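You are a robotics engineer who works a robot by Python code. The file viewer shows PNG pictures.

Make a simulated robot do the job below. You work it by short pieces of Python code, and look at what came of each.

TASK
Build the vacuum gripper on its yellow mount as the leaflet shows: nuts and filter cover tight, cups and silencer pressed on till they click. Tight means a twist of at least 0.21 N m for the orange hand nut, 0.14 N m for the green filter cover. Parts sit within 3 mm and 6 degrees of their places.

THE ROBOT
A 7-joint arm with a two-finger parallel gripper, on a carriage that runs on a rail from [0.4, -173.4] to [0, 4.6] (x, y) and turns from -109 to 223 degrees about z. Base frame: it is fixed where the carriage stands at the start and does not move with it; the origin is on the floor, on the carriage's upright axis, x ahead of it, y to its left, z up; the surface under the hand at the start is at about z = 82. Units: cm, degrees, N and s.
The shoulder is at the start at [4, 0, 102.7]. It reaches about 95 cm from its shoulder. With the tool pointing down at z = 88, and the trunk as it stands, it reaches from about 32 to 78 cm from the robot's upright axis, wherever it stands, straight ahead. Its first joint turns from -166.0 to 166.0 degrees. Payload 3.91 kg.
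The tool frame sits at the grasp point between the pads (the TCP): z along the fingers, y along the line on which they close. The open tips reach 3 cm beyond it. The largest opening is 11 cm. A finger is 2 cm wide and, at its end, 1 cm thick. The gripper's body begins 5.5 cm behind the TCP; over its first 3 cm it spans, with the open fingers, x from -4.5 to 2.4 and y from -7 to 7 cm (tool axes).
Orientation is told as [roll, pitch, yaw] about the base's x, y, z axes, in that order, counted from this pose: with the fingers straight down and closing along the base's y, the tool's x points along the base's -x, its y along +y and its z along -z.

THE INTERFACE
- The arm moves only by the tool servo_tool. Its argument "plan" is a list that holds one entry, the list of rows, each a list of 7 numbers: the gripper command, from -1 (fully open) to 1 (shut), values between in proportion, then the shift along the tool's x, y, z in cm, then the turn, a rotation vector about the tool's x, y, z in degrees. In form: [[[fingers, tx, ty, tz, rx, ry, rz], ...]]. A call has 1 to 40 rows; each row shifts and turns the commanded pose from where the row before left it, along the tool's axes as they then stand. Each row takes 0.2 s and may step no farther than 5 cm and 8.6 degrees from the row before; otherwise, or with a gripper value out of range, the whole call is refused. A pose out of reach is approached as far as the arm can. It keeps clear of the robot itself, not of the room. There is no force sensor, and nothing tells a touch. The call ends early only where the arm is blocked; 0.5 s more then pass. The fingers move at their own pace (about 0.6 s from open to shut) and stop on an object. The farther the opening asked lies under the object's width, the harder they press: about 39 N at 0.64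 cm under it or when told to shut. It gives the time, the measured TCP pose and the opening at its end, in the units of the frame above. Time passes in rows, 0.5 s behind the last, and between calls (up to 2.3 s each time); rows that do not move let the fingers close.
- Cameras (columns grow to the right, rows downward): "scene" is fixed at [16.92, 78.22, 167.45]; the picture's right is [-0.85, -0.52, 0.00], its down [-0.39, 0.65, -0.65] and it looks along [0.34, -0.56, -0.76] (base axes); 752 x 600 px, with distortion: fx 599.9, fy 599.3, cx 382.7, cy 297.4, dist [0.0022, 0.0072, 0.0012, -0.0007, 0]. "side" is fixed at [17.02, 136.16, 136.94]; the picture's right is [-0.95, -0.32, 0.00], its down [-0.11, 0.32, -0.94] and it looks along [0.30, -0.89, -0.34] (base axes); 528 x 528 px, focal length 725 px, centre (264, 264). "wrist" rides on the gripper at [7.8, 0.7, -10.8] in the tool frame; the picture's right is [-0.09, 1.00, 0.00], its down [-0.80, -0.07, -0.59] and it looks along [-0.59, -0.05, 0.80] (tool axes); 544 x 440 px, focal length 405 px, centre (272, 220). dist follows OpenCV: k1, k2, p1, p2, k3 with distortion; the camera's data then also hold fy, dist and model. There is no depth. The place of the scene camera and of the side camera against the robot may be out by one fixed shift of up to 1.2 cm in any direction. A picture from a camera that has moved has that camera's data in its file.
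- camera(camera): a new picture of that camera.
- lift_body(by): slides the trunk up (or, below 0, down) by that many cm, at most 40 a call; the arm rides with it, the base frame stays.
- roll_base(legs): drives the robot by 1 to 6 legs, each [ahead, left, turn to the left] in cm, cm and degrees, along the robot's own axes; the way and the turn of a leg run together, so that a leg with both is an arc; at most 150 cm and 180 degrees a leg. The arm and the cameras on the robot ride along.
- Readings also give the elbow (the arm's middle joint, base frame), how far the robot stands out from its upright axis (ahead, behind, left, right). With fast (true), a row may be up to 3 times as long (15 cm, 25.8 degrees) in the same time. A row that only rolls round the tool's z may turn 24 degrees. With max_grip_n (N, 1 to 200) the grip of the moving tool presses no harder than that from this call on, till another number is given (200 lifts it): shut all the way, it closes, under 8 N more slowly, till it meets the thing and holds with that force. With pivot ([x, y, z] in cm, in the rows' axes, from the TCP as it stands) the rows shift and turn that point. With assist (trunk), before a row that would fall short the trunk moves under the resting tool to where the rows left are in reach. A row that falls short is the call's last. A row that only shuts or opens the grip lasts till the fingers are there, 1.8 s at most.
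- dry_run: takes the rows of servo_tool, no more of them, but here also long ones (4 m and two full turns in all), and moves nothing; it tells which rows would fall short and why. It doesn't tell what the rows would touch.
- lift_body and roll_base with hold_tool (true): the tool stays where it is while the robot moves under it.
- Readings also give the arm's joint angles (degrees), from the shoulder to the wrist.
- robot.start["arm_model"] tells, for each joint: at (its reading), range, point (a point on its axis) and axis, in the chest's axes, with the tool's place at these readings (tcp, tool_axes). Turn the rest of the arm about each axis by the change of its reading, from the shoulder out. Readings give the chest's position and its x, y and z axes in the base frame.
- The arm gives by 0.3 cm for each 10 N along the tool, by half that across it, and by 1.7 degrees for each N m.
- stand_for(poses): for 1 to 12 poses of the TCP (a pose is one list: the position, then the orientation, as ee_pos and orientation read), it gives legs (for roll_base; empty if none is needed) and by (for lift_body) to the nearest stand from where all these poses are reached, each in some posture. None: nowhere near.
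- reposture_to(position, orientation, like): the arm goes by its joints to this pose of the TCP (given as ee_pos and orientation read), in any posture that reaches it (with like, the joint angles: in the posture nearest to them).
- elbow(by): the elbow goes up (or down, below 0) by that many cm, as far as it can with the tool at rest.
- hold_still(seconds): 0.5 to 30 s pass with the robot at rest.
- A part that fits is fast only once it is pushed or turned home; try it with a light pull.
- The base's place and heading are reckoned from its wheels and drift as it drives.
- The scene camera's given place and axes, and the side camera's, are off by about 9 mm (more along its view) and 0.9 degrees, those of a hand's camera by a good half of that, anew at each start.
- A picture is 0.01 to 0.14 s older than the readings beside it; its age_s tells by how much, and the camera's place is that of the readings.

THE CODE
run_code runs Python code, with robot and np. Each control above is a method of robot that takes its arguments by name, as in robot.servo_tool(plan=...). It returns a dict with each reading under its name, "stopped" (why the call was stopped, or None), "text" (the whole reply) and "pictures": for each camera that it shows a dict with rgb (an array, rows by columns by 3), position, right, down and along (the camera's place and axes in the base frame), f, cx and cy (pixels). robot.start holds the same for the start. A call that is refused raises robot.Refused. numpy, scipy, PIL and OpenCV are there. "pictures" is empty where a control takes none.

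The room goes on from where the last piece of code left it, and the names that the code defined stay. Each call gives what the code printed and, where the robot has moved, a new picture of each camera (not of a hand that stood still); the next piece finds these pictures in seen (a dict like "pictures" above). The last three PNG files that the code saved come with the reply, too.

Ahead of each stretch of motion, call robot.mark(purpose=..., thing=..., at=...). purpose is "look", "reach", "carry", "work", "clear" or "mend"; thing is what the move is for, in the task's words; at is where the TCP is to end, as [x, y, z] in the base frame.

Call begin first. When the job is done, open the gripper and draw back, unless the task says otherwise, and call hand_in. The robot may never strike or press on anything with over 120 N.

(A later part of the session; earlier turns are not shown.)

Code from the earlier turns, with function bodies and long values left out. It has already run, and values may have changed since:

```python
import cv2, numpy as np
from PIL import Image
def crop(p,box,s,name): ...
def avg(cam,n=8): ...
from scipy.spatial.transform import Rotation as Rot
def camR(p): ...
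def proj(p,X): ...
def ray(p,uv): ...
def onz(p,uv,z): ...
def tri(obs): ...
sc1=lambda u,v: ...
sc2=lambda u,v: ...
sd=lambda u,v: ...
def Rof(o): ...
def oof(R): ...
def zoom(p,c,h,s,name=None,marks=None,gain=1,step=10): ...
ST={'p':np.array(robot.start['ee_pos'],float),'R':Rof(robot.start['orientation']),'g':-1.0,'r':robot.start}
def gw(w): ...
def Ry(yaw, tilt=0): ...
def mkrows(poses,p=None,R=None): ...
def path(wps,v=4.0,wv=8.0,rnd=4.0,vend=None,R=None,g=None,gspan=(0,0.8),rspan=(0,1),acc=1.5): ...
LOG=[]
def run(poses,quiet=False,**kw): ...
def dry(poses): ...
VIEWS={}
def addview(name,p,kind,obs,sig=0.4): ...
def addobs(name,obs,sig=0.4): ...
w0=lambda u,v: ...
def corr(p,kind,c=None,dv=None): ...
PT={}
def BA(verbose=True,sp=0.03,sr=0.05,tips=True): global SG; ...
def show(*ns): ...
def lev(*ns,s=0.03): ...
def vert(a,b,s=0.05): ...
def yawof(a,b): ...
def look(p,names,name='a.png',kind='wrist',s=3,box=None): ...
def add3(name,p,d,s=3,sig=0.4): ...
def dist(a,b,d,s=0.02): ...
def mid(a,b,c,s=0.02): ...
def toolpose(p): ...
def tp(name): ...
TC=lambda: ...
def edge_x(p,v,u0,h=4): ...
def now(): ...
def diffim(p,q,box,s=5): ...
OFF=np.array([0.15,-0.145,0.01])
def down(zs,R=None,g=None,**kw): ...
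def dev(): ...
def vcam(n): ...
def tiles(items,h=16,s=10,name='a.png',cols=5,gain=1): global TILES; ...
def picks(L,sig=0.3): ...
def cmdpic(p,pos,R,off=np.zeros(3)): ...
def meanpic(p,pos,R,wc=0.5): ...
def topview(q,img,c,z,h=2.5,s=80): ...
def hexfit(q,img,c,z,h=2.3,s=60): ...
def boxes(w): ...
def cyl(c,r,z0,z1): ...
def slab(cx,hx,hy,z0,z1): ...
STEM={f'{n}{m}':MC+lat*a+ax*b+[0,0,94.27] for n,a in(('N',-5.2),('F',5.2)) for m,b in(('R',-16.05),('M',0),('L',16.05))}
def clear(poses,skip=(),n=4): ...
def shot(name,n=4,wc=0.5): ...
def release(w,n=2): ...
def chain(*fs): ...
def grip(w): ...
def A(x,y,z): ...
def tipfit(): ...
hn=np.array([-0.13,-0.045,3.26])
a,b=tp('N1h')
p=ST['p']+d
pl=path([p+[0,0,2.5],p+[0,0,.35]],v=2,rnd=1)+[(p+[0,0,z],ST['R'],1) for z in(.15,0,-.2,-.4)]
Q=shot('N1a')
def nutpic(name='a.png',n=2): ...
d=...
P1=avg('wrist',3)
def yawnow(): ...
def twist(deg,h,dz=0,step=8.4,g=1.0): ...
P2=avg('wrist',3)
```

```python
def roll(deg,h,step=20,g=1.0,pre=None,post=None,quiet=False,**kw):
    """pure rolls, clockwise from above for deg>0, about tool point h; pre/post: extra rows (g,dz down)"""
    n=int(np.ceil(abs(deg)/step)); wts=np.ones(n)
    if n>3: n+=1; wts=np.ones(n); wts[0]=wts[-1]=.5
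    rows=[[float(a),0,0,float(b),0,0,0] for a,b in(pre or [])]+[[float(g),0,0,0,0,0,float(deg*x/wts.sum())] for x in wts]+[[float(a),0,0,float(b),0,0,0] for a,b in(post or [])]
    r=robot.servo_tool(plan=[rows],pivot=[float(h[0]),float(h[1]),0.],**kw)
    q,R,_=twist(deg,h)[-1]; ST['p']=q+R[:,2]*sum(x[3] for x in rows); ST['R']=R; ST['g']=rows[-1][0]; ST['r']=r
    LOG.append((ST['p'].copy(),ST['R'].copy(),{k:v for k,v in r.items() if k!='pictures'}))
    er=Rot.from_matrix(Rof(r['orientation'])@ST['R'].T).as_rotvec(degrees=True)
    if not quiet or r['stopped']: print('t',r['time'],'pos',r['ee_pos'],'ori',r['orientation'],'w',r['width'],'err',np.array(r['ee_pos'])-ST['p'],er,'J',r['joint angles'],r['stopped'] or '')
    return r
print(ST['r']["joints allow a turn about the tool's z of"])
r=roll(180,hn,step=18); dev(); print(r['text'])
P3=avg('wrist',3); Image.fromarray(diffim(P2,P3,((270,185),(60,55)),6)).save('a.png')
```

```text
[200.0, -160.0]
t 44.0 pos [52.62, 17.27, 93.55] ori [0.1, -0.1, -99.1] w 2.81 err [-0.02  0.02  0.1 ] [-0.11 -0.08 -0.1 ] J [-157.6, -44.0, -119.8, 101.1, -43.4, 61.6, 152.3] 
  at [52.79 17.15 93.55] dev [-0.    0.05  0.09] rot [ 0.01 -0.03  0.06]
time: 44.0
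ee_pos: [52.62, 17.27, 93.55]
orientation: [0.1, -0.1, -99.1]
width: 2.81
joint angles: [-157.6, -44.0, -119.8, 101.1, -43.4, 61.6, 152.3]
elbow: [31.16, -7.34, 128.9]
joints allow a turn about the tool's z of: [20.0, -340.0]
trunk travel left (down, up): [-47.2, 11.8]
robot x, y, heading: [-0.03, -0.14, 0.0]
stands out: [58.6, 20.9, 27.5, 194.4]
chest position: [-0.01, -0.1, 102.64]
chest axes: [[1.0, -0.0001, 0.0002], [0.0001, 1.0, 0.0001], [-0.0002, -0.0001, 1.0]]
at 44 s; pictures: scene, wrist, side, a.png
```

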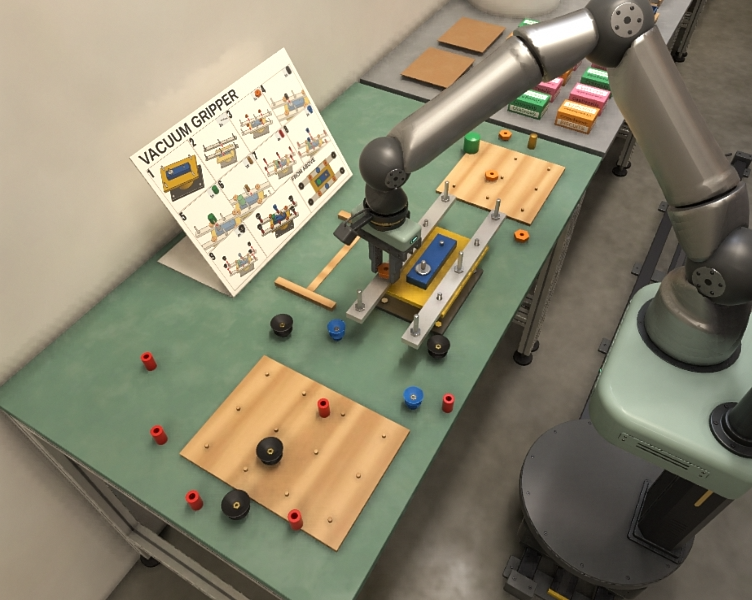

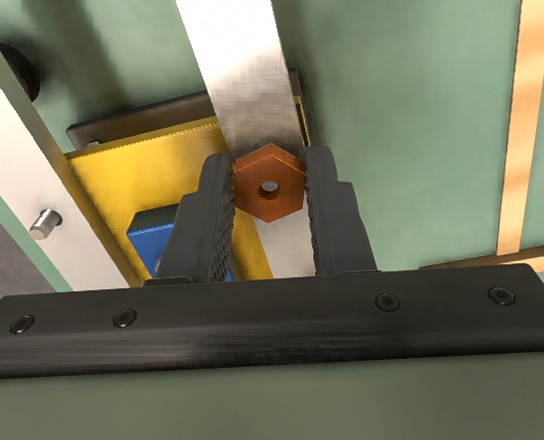

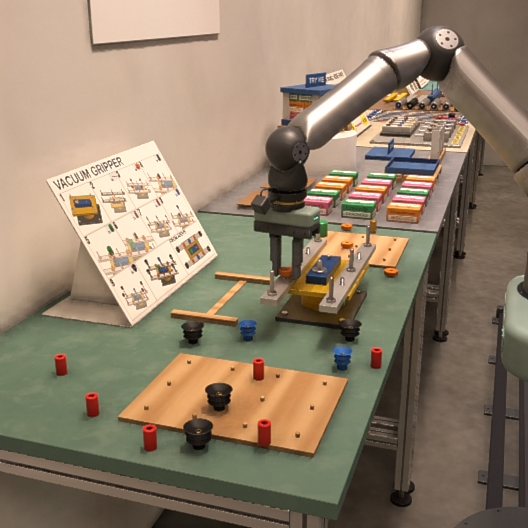

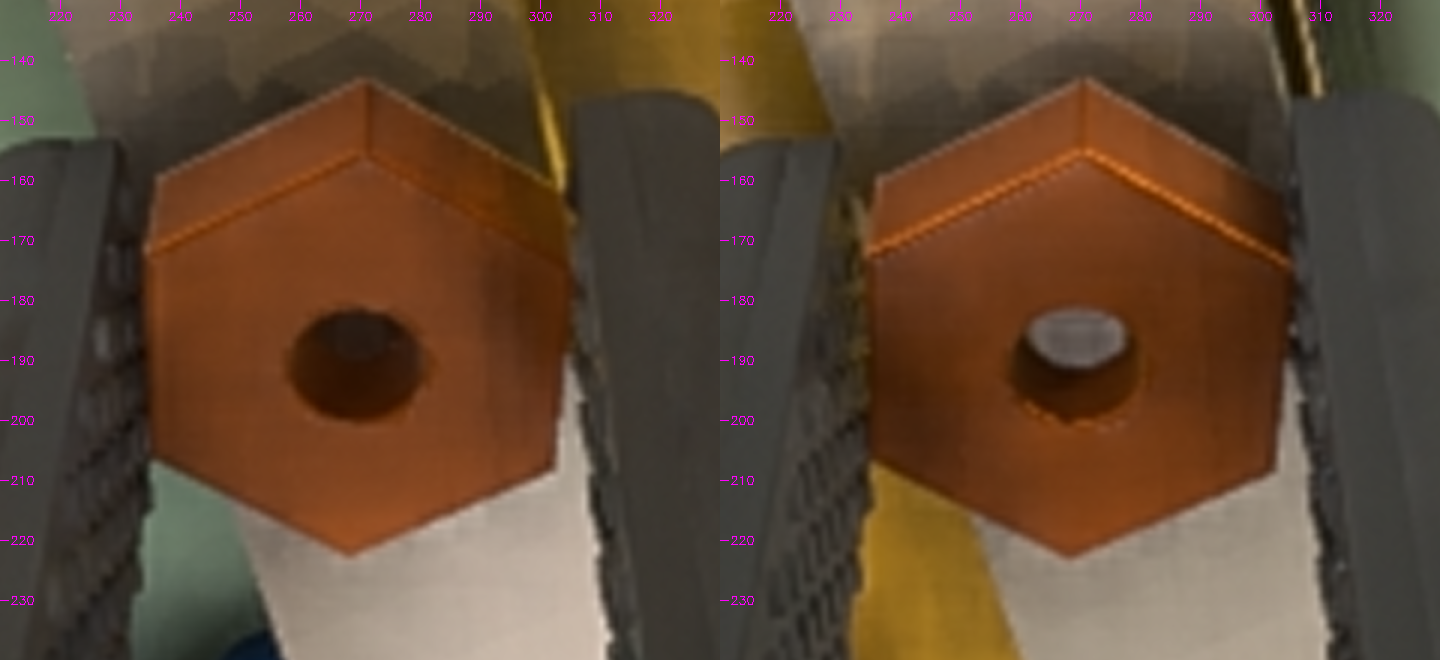

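```python
def rewind(deg,h,w=3.75,**kw):
    return roll(-deg,h,step=24,g=gw(w),pre=[(gw(w),0)],post=[(gw(w),0),(1.0,0)],**kw)
rewind(292.4,hn); P4=avg('wrist',3)
r=roll(150,hn,step=18); dev()
P5=avg('wrist',3); Image.fromarray(diffim(P4,P5,((270,185),(60,55)),6)).save('a.png')
```

```text
t 48.6 pos [52.72, 17.2, 93.24] ori [-0.2, 0.1, -166.5] w 3.06 err [ 0.01  0.09 -0.21] [ 0.22 -0.05  0.1 ] J [-148.9, -68.5, -92.4, 101.2, -69.2, 83.5, -125.0] 
t 51.2 pos [52.57, 17.13, 93.3] ori [0.0, -0.3, 43.5] w 3.05 err [ 0.12  0.06 -0.15] [ 0.21 -0.22  0.1 ] J [-153.4, -49.5, -111.7, 101.7, -50.8, 65.6, 14.9] 
  at [52.61 17.03 93.37] dev [ 0.01  0.1  -0.09] rot [ 0.23 -0.19  0.02]
at 51 s; pictures: scene, wrist, side, a.png
```

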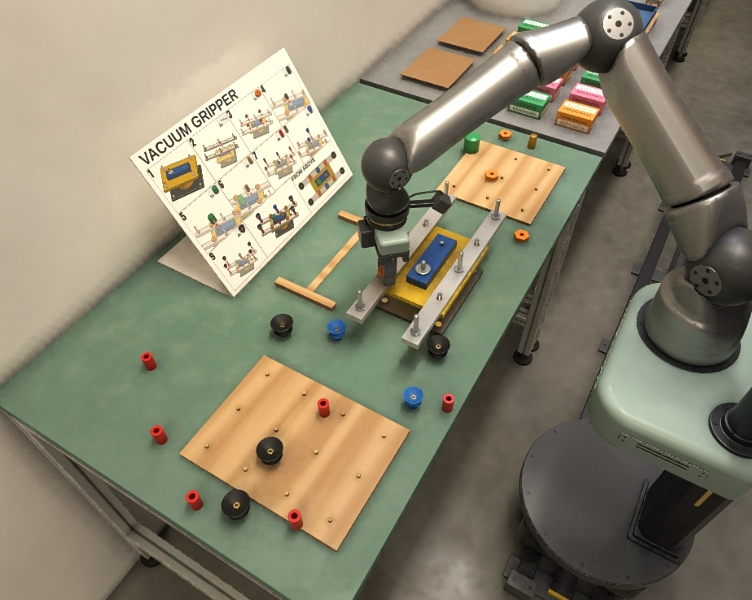

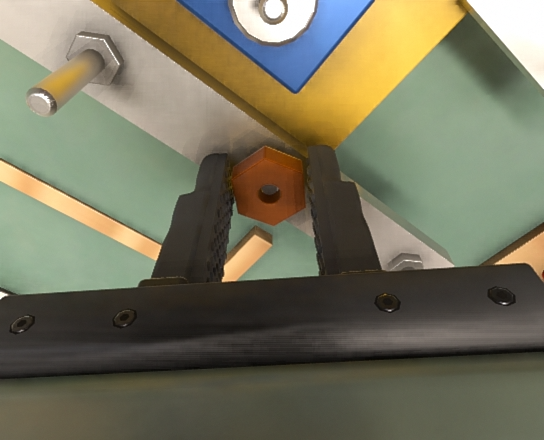

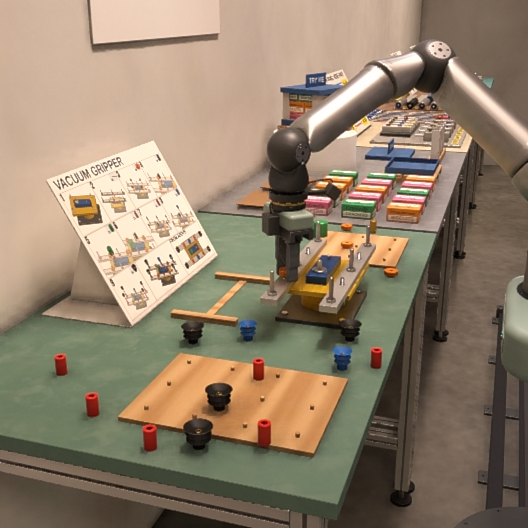

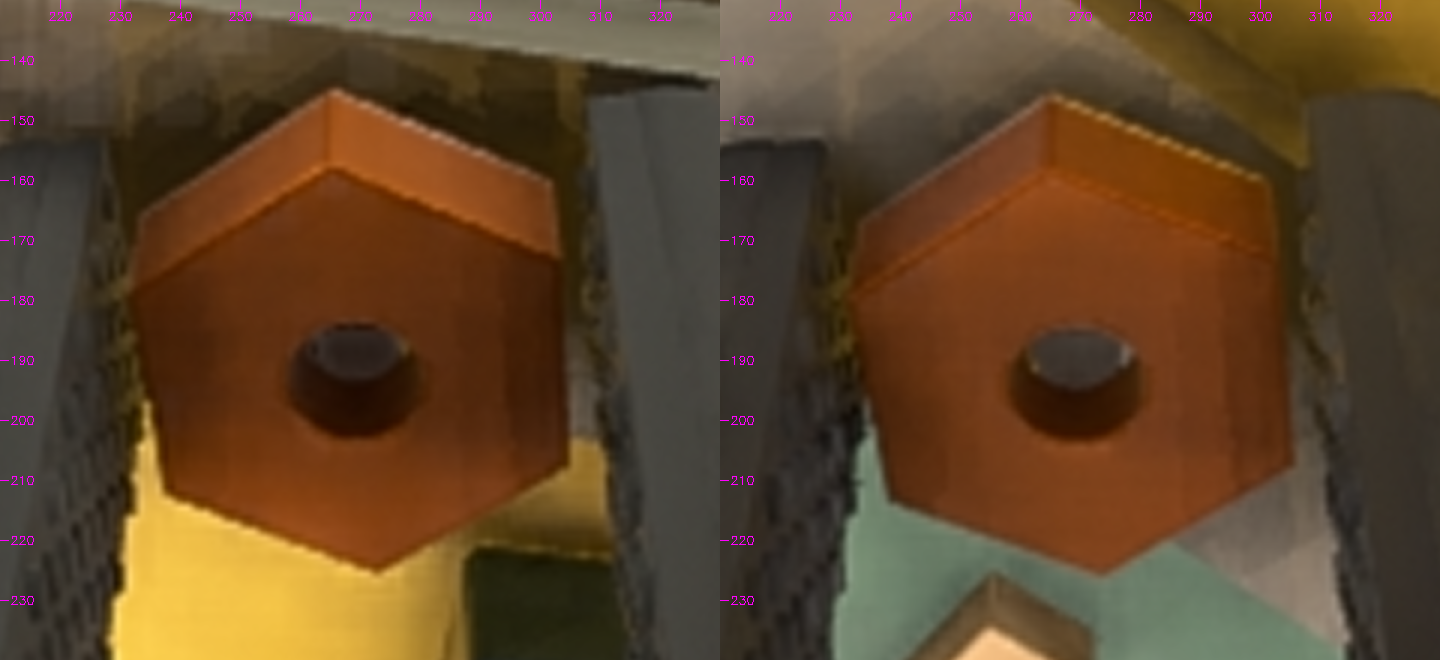

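```python
r=roll(150,hn,step=20,max_grip_n=16); dev(); P6=avg('wrist',3)
print(r["joints allow a turn about the tool's z of"])
Image.fromarray(diffim(P5,P6,((270,185),(60,55)),6)).save('a.png')
```

```text
t 53.3 pos [52.68, 17.23, 93.19] ori [0.1, 0.0, -106.8] w 3.04 err [ 0.02 -0.01 -0.26] [-0.03 -0.1  -0.2 ] J [-158.5, -43.1, -121.6, 101.3, -42.1, 60.4, 159.2] 
  at [52.8  17.2  93.25] dev [-0.01  0.1  -0.21] rot [ 0.04 -0.1  -0.2 ]
[20.0, -350.0]
at 53 s; pictures: scene, wrist, side, a.png
```

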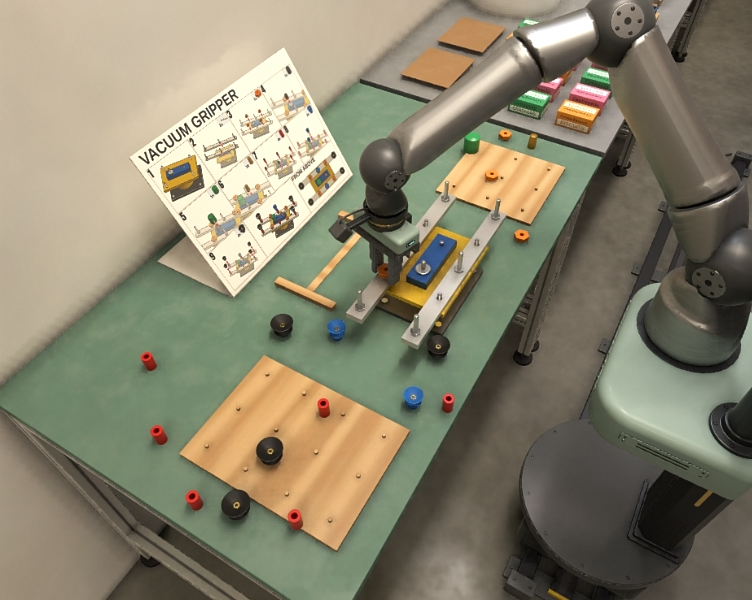

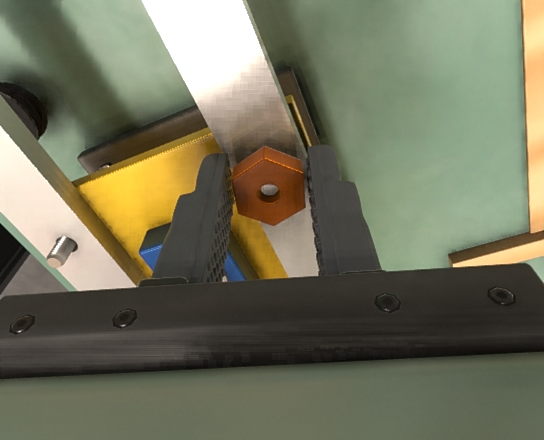

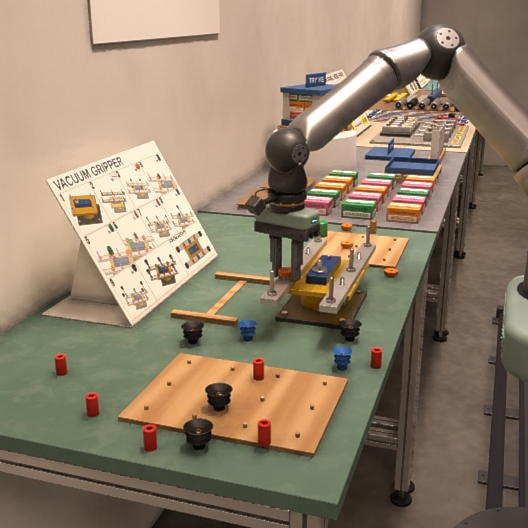

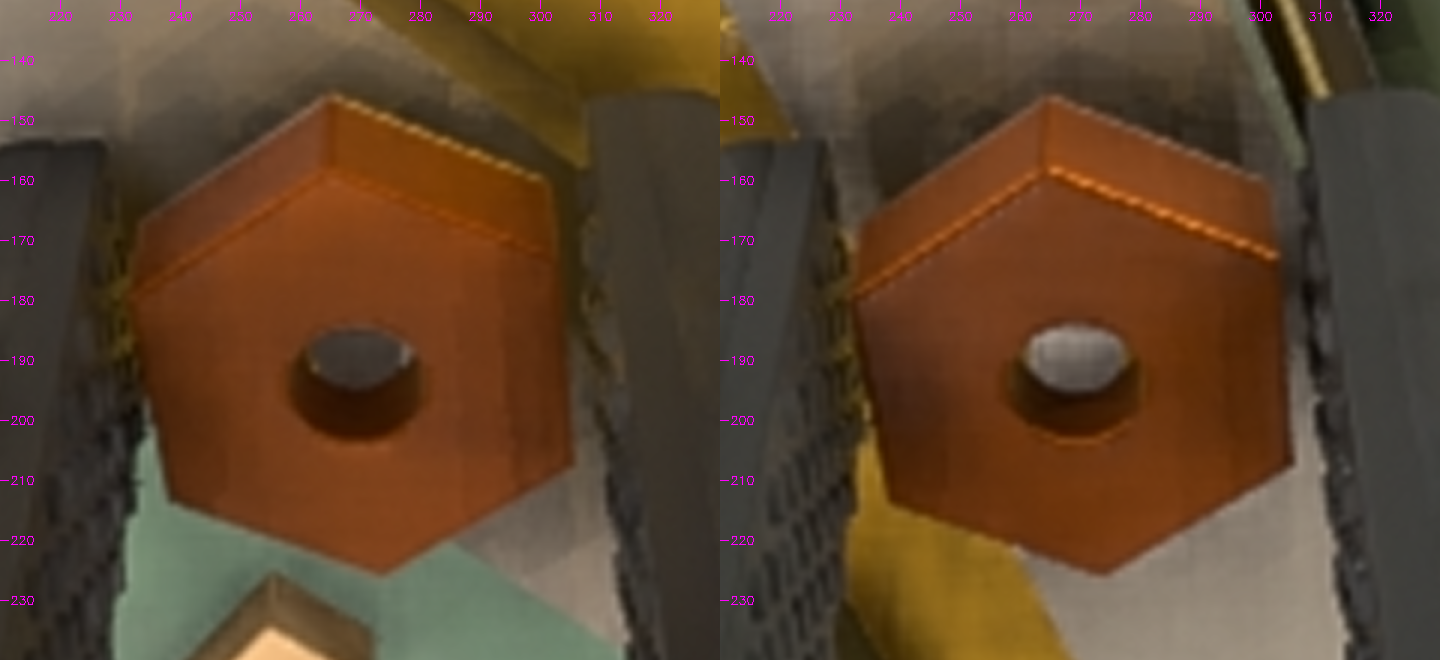

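```python
rewind(337.5,hn); P7=avg('wrist',3)
r=roll(170,hn,step=20,pre=[(1,.1)]); dev()
P8=avg('wrist',3); Image.fromarray(diffim(P7,P8,((270,185),(60,55)),6)).save('a.png')
```

```text
t 58.3 pos [52.7, 17.24, 93.34] ori [0.2, 0.0, -129.0] w 2.8 err [ 0.01  0.04 -0.11] [-0.13 -0.16  0.1 ] J [-149.1, -70.6, -90.6, 101.2, -71.2, 85.8, -161.5] 
t 61.1 pos [52.57, 17.1, 93.21] ori [-0.1, -0.3, 61.2] w 2.79 err [ 0.09  0.06 -0.14] [ 0.21 -0.23  0.3 ] J [-153.0, -50.2, -111.0, 101.8, -51.6, 66.1, -2.3] 
  at [52.76 17.02 93.29] dev [ 0.13  0.13 -0.07] rot [ 0.13 -0.15  0.37]
at 61 s; pictures: scene, wrist, side, a.png
```

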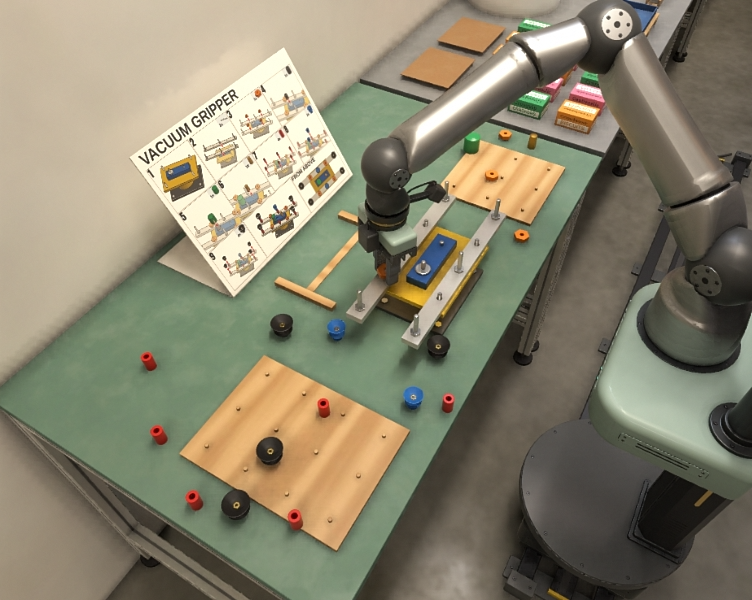

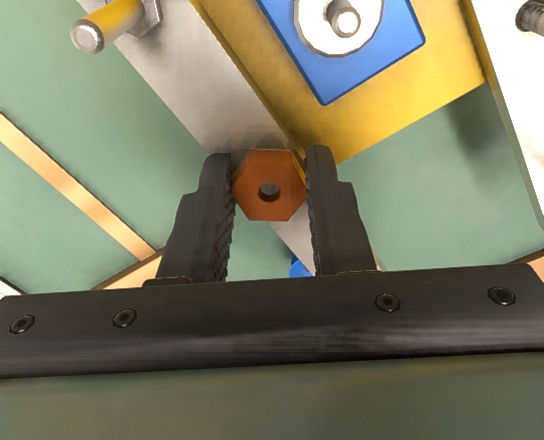

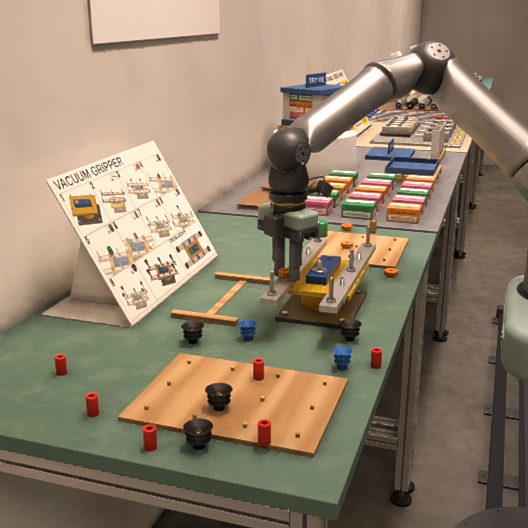

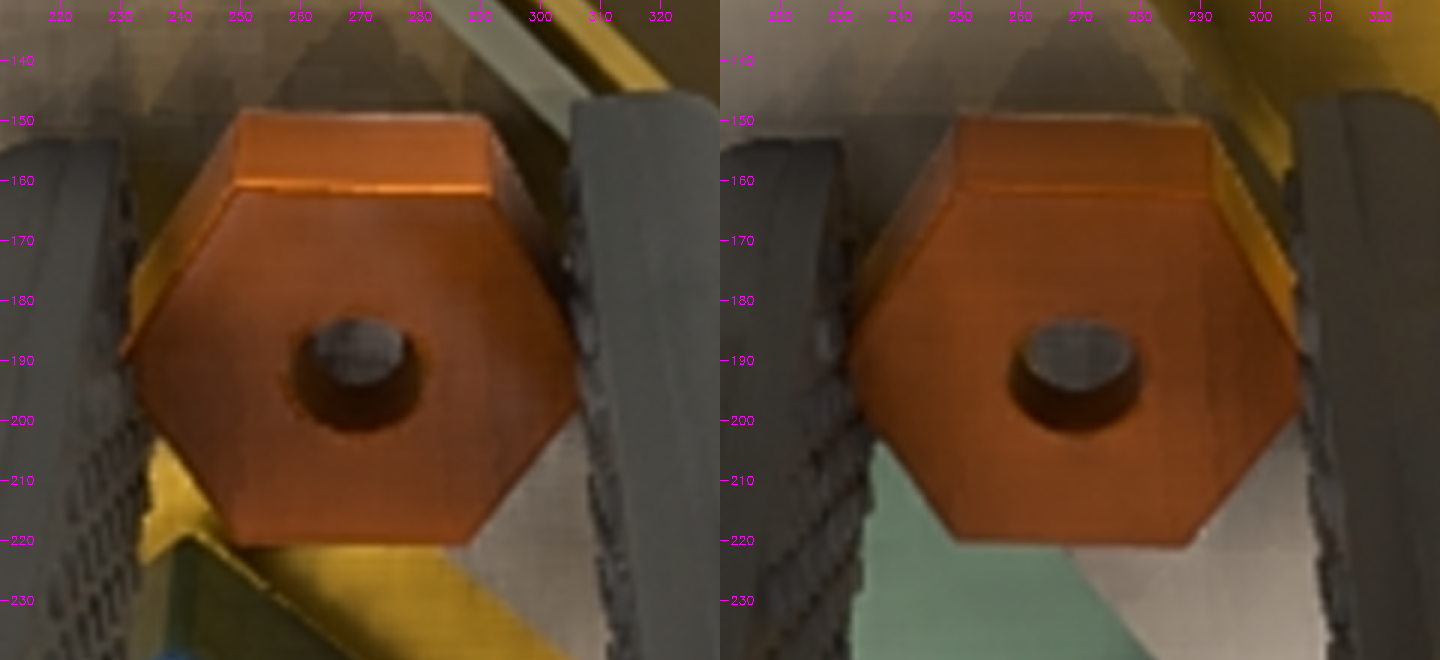

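```python
from scipy.ndimage import map_coordinates, gaussian_filter
from scipy.optimize import minimize
def nutpose(p,z=1.75,x0=(-.13,-.04),Rc=1.515):
    im=gaussian_filter(p['f32'],(0.6,0.6,0)); im=np.sqrt(np.clip(im,0,None)); cam=TC(); t=np.linspace(.12,.88,14)
    def sc(x):
        Aa=np.radians(x[2]+60*np.arange(7)); C=np.c_[np.cos(Aa),np.sin(Aa)]*Rc
        E=(C[:-1,None]*(1-t)[None,:,None]+C[1:,None]*t[None,:,None]).reshape(-1,2); N=np.repeat(C[:-1]+C[1:],len(t),0); N/=np.linalg.norm(N,axis=1)[:,None]
        v=[]
        for s in(-.035,.035):
            uv=proj(cam,np.c_[E+s*N+x[:2],np.full(len(E),z)])-.5
            v.append(np.array([map_coordinates(im[:,:,c],[uv[:,1],uv[:,0]],order=1) for c in range(3)]))
        return -np.sqrt(np.linalg.norm(v[0]-v[1],axis=0)).mean()
    c=sorted((sc([x0[0]+dx,x0[1]+dy,a]),x0[0]+dx,x0[1]+dy,a) for a in np.arange(0,60,3.) for dx in np.arange(-.3,.31,.075) for dy in(-.06,0,.06))[:4]
    b=min((minimize(sc,s[1:],method='Nelder-Mead',options=dict(initial_simplex=np.array(s[1:])+np.array([[0,0,0],[.03,0,0],[0,.03,0],[0,0,1.5]]),xatol=2e-3,fatol=1e-4)) for s in c),key=lambda r:r.fun)
    return np.array([b.x[0],b.x[1],b.x[2]%60])
for P in(P1,P2,P3,P4,P5,P6,P7,P8): print(nutpose(P))
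r=roll(25,hn,step=8); dev(); P9=avg('wrist',3); print(nutpose(P9))
Image.fromarray(diffim(P8,P9,((270,185),(60,55)),6)).save('a.png')
```

```text
[-0.06 -0.04  8.59]
[-0.12 -0.03  8.18]
[-0.11 -0.04  6.89]
[-0.26 -0.05  1.46]
[-0.27 -0.05  0.1 ]
[-0.25 -0.02 58.53]
[-0.21 -0.05 35.5 ]
[-0.22 -0.06 37.67]
t 62.4 pos [52.54, 17.13, 93.2] ori [0.1, -0.3, 36.1] w 2.79 err [ 0.09  0.04 -0.15] [ 0.26 -0.18  0.2 ] J [-154.9, -46.9, -115.2, 101.8, -47.7, 63.3, 20.3] 
  at [52.52 17.07 93.35] dev [-0.08  0.13 -0.01] rot [-0.   -0.19  0.13]
[-0.2  -0.06 38.19]
at 62 s; pictures: scene, wrist, side, a.png
```

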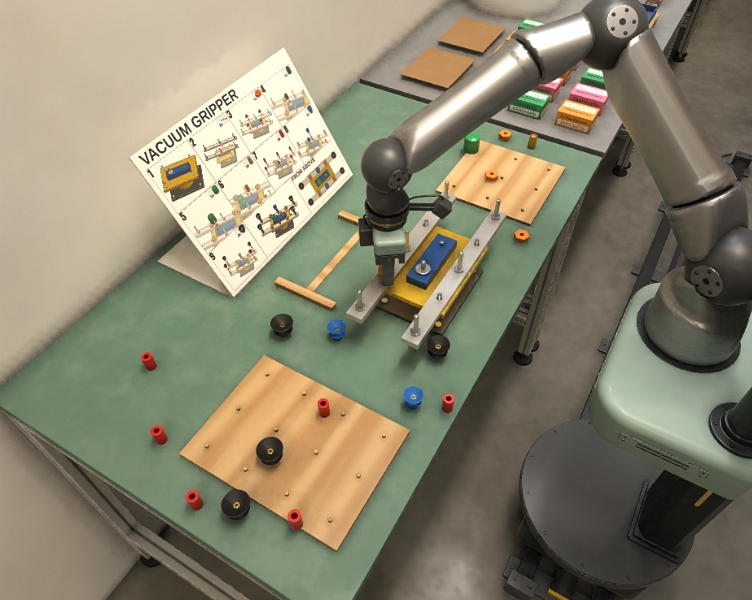

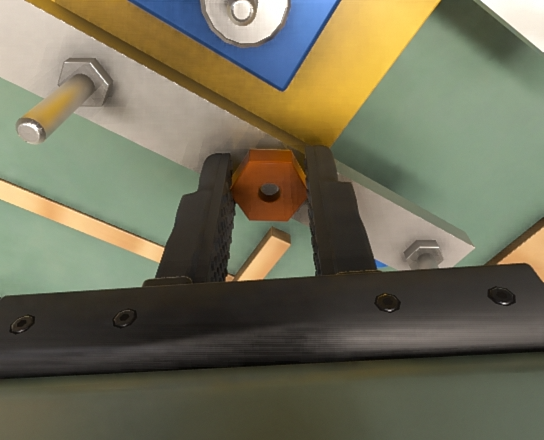

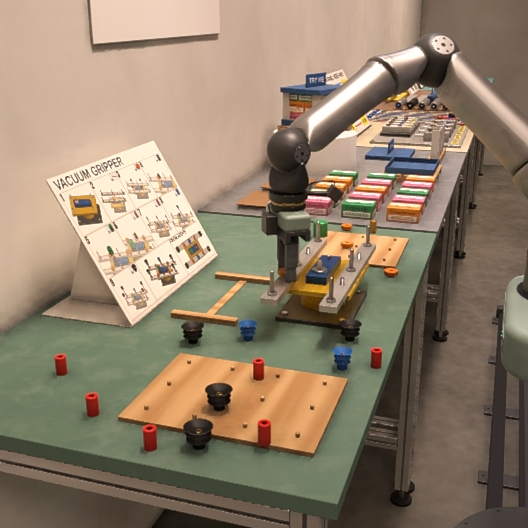

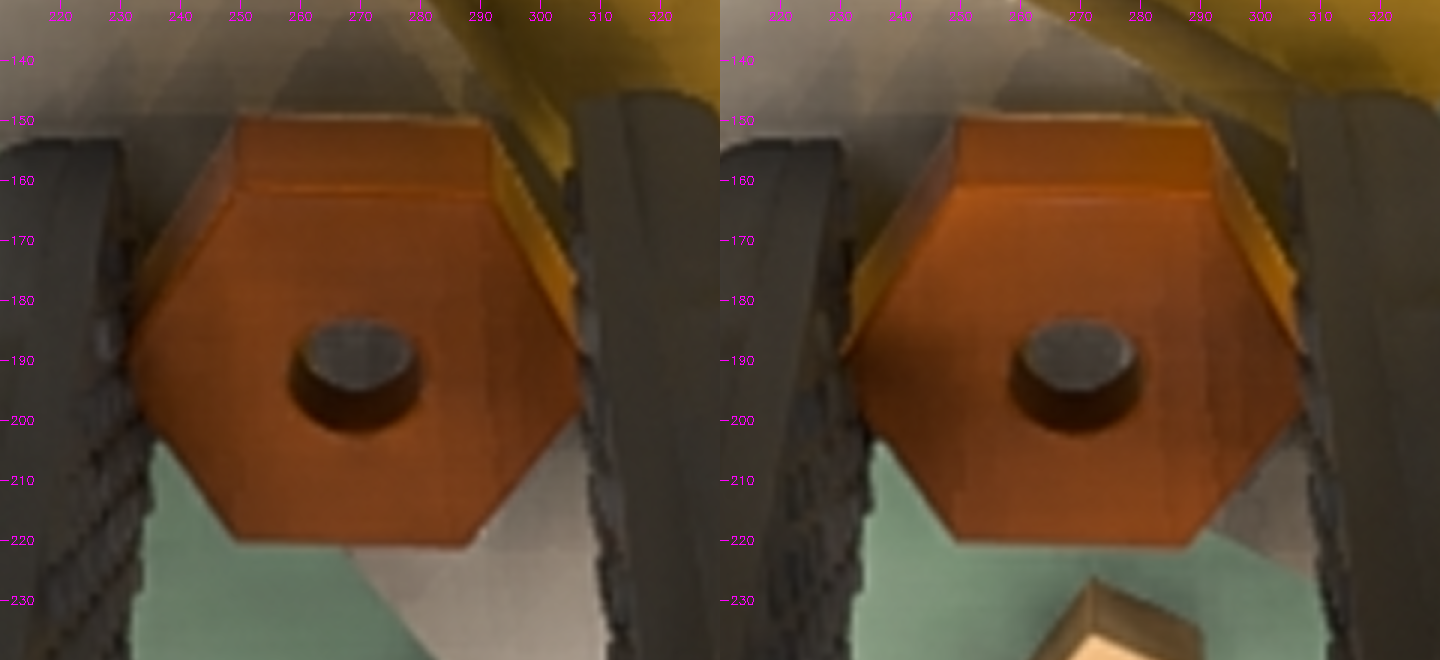

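```python
r=roll(140,hn,step=20); dev(); P10=avg('wrist',3); print(nutpose(P10))
Image.fromarray(diffim(P9,P10,((270,185),(60,55)),6)).save('a.png')
```

```text
t 64.5 pos [52.75, 17.27, 93.31] ori [-0.1, -0.1, -104.2] w 2.79 err [ 0.1   0.03 -0.04] [-0.07  0.12 -0.1 ] J [-159.6, -42.1, -123.5, 101.1, -40.4, 59.7, 155.4] 
  at [52.78 17.17 93.28] dev [-0.02  0.07 -0.08] rot [ 0.    0.04 -0.09]
[-0.21 -0.05 36.42]
at 64 s; pictures: scene, wrist, side, a.png
```

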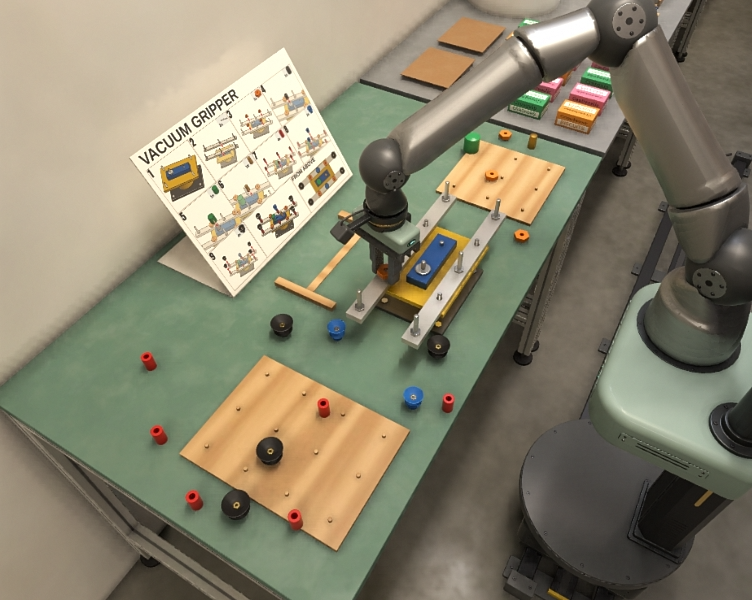

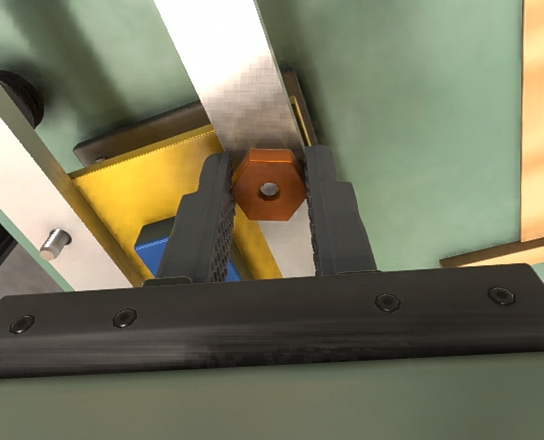

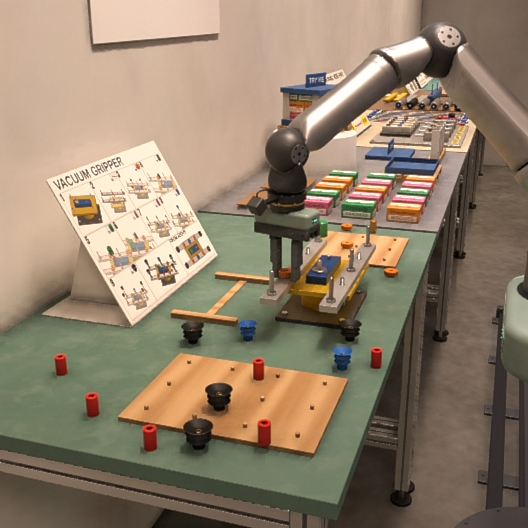

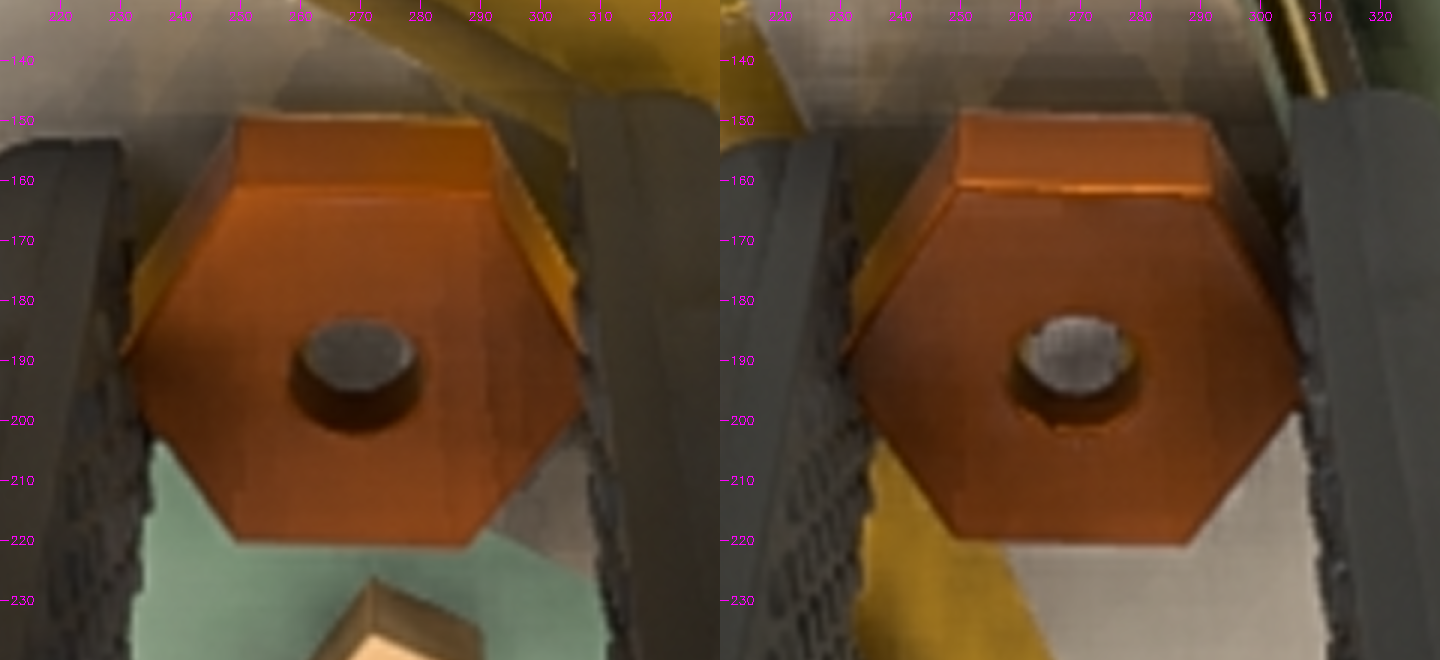

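```python
hn=np.array([-.17,-.045,3.26])
def angd(a,b): return (a-b+30)%60-30
def state(tag=''):
    P=avg('wrist',3); s=nutpose(P); a,b=toolpose(P); ye=Rot.from_matrix(b@ST['R'].T).as_rotvec(degrees=True)[2]
    print('  ',tag,'nut',s,'w',ST['r']['width'],'yaw lag %.2f'%ye,'dev',a-ST['p']-OFF); return P,s,ye
rewind(315,hn); Pa,s0,_=state('regrip')
tot=949
for k,dg in enumerate((140,100,80)):
    roll(dg,hn,step=20,pre=[(1,.05)] if k==0 else None,quiet=True); tot+=dg; Pb,s,ye=state(tot)
    if abs(angd(s[2],s0[2]))>4 or ST['r']['width']>2.86 or ye>.6: break
Image.fromarray(diffim(Pa,Pb,((270,185),(60,55)),6)).save('a.png')
```

```text
t 69.3 pos [52.69, 17.26, 93.22] ori [-0.2, -0.2, -149.0] w 2.8 err [-0.05  0.12 -0.13] [0.07 0.27 0.1 ] J [-149.2, -70.4, -91.0, 100.9, -70.7, 85.5, -141.9] 
   regrip nut [-0.23 -0.03 53.75] w 2.8 yaw lag 0.16 dev [-0.08  0.15 -0.08]
   1089 nut [-0.24 -0.03 52.51] w 2.79 yaw lag 0.27 dev [-0.09  0.12 -0.02]
   1189 nut [-0.2  -0.04 52.38] w 2.79 yaw lag -0.11 dev [ 0.04  0.17 -0.08]
   1269 nut [-0.16 -0.02 52.82] w 2.79 yaw lag -0.18 dev [-0.04  0.14 -0.05]
at 74 s; pictures: scene, wrist, side, a.png
```

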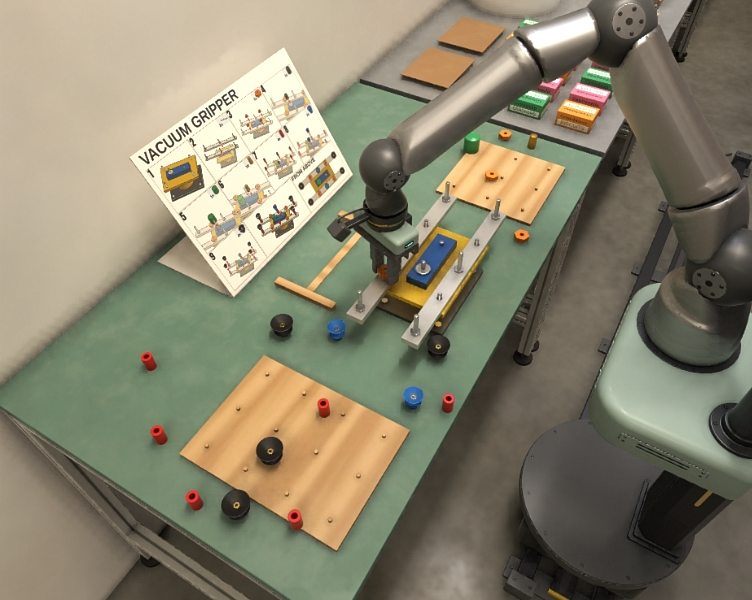

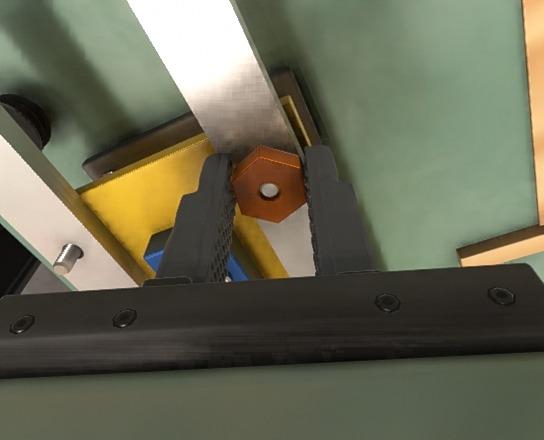

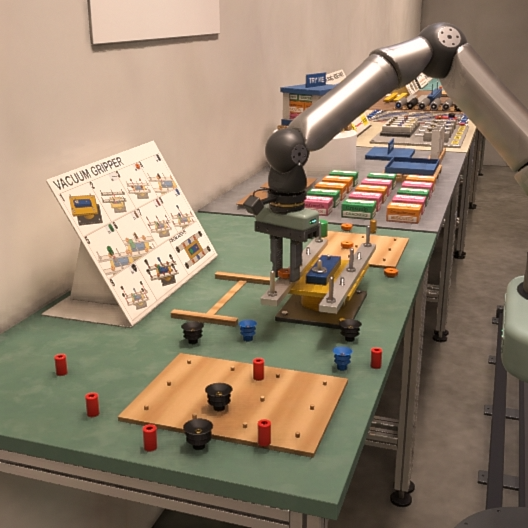

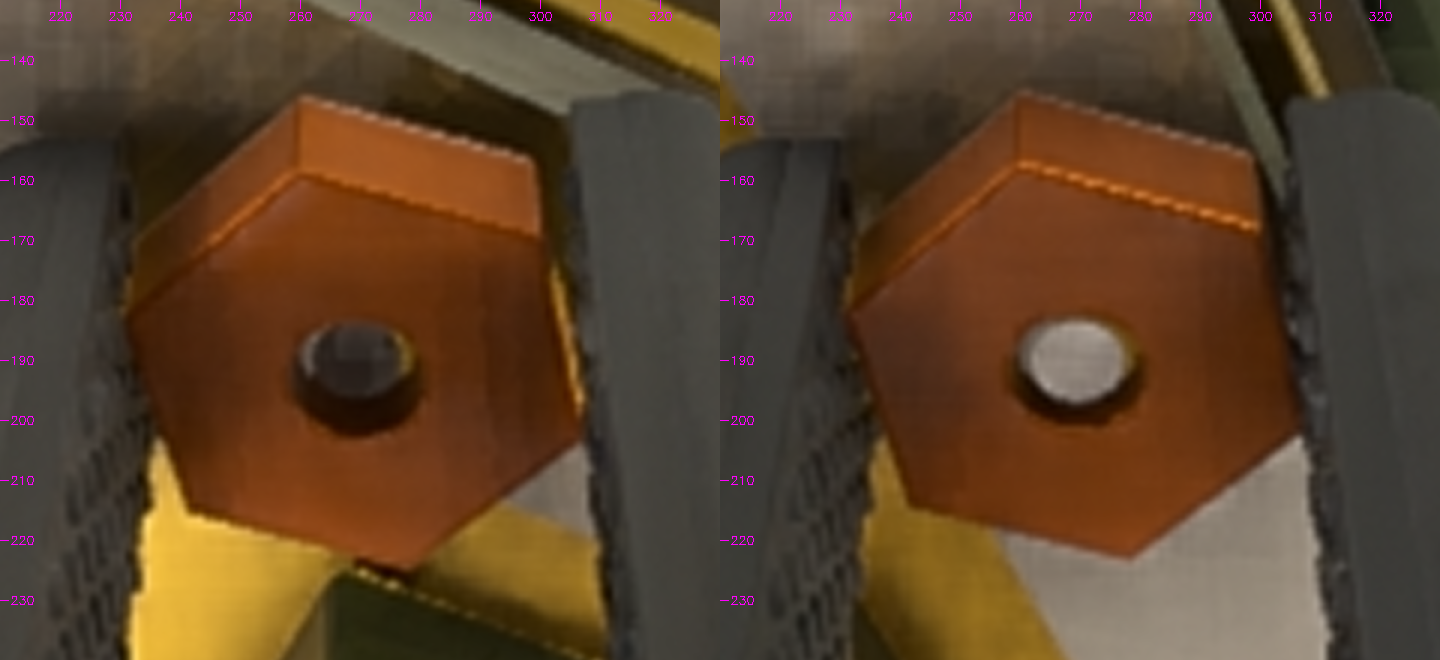

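```python
rewind(315,hn); Pa,s0,_=state('regrip')
for k,dg in enumerate((100,50,50,50,50)):
    roll(dg,hn,step=17,pre=[(1,.04)] if k==0 else None,quiet=True); tot+=dg; Pb,s,ye=state(tot)
    if abs(angd(s[2],s0[2]))>4 or ST['r']['width']>2.86 or ye>.6: break
Image.fromarray(diffim(Pa,Pb,((270,185),(60,55)),6)).save('a.png')
```

```text
t 79.3 pos [52.66, 17.13, 93.13] ori [0.0, -0.1, -154.0] w 2.79 err [-0.08  0.01 -0.17] [-0.04  0.09  0.1 ] J [-149.1, -67.7, -93.3, 101.1, -68.5, 82.8, -137.8] 
   regrip nut [-0.06 -0.04  6.67] w 2.79 yaw lag 0.15 dev [-0.02  0.19 -0.02]
   1369 nut [-0.11 -0.03  6.84] w 2.8 yaw lag 0.26 dev [-0.18  0.1   0.05]
   1419 nut [-0.1  -0.03  7.67] w 2.8 yaw lag 0.18 dev [0.11 0.16 0.04]
   1469 nut [-0.21 -0.04 58.24] w 2.92 yaw lag 0.47 dev [-0.14  0.15 -0.01]
at 84 s; pictures: scene, wrist, side, a.png
```

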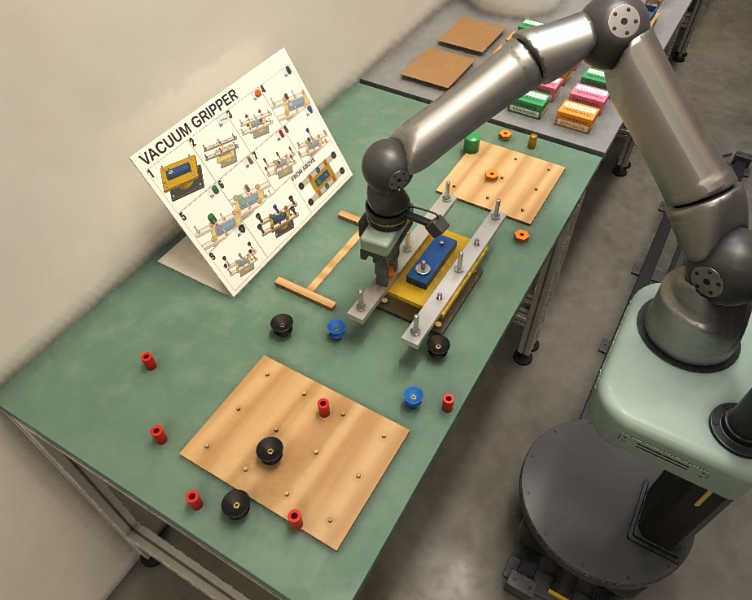

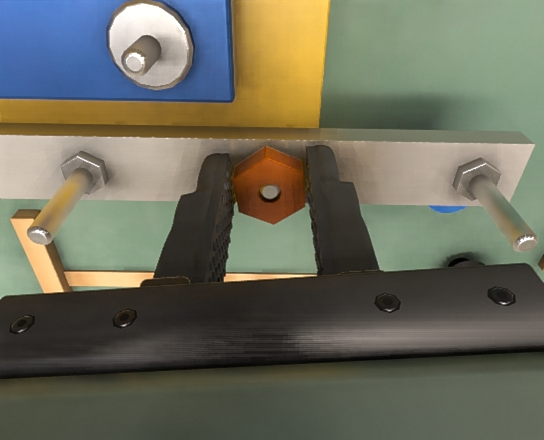

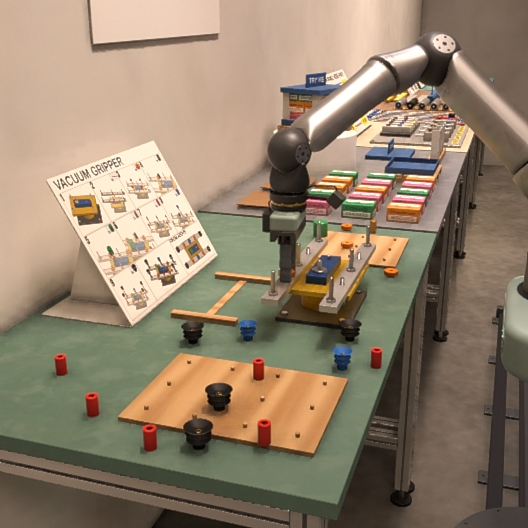

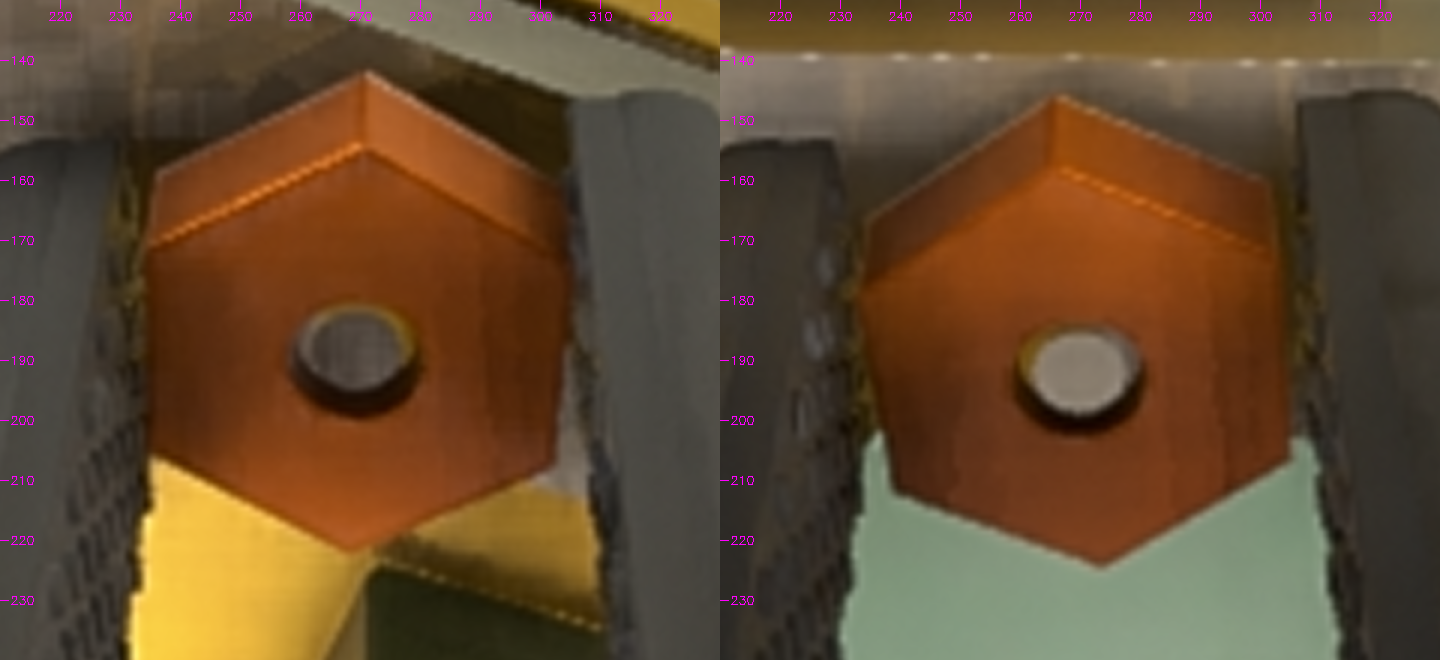

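```python
print(ST['r']['joint angles'])
roll(9,hn,step=4.5,pre=[(1,0)],max_grip_n=26); Pc,s,ye=state('firm'); print(Rot.from_matrix(toolpose(Pc)[1]@ST['R'].T).as_rotvec(degrees=True))
Image.fromarray(diffim(Pb,Pc,((270,185),(60,55)),6)).save('a.png')
```

```text
[-155.3, -46.3, -116.0, 101.9, -46.9, 62.9, 49.6]
t 84.4 pos [52.51, 17.17, 93.25] ori [-0.1, -0.2, -2.3] w 2.98 err [ 0.11  0.03 -0.01] [-0.11 -0.2   0.8 ] J [-156.2, -45.3, -117.6, 101.8, -45.5, 62.1, 57.2] 
   firm nut [-0.19 -0.04 53.83] w 2.98 yaw lag 0.83 dev [-0.05  0.15  0.05]
[ 0.07 -0.13  0.83]
at 84 s; pictures: scene, wrist, side, a.png
```

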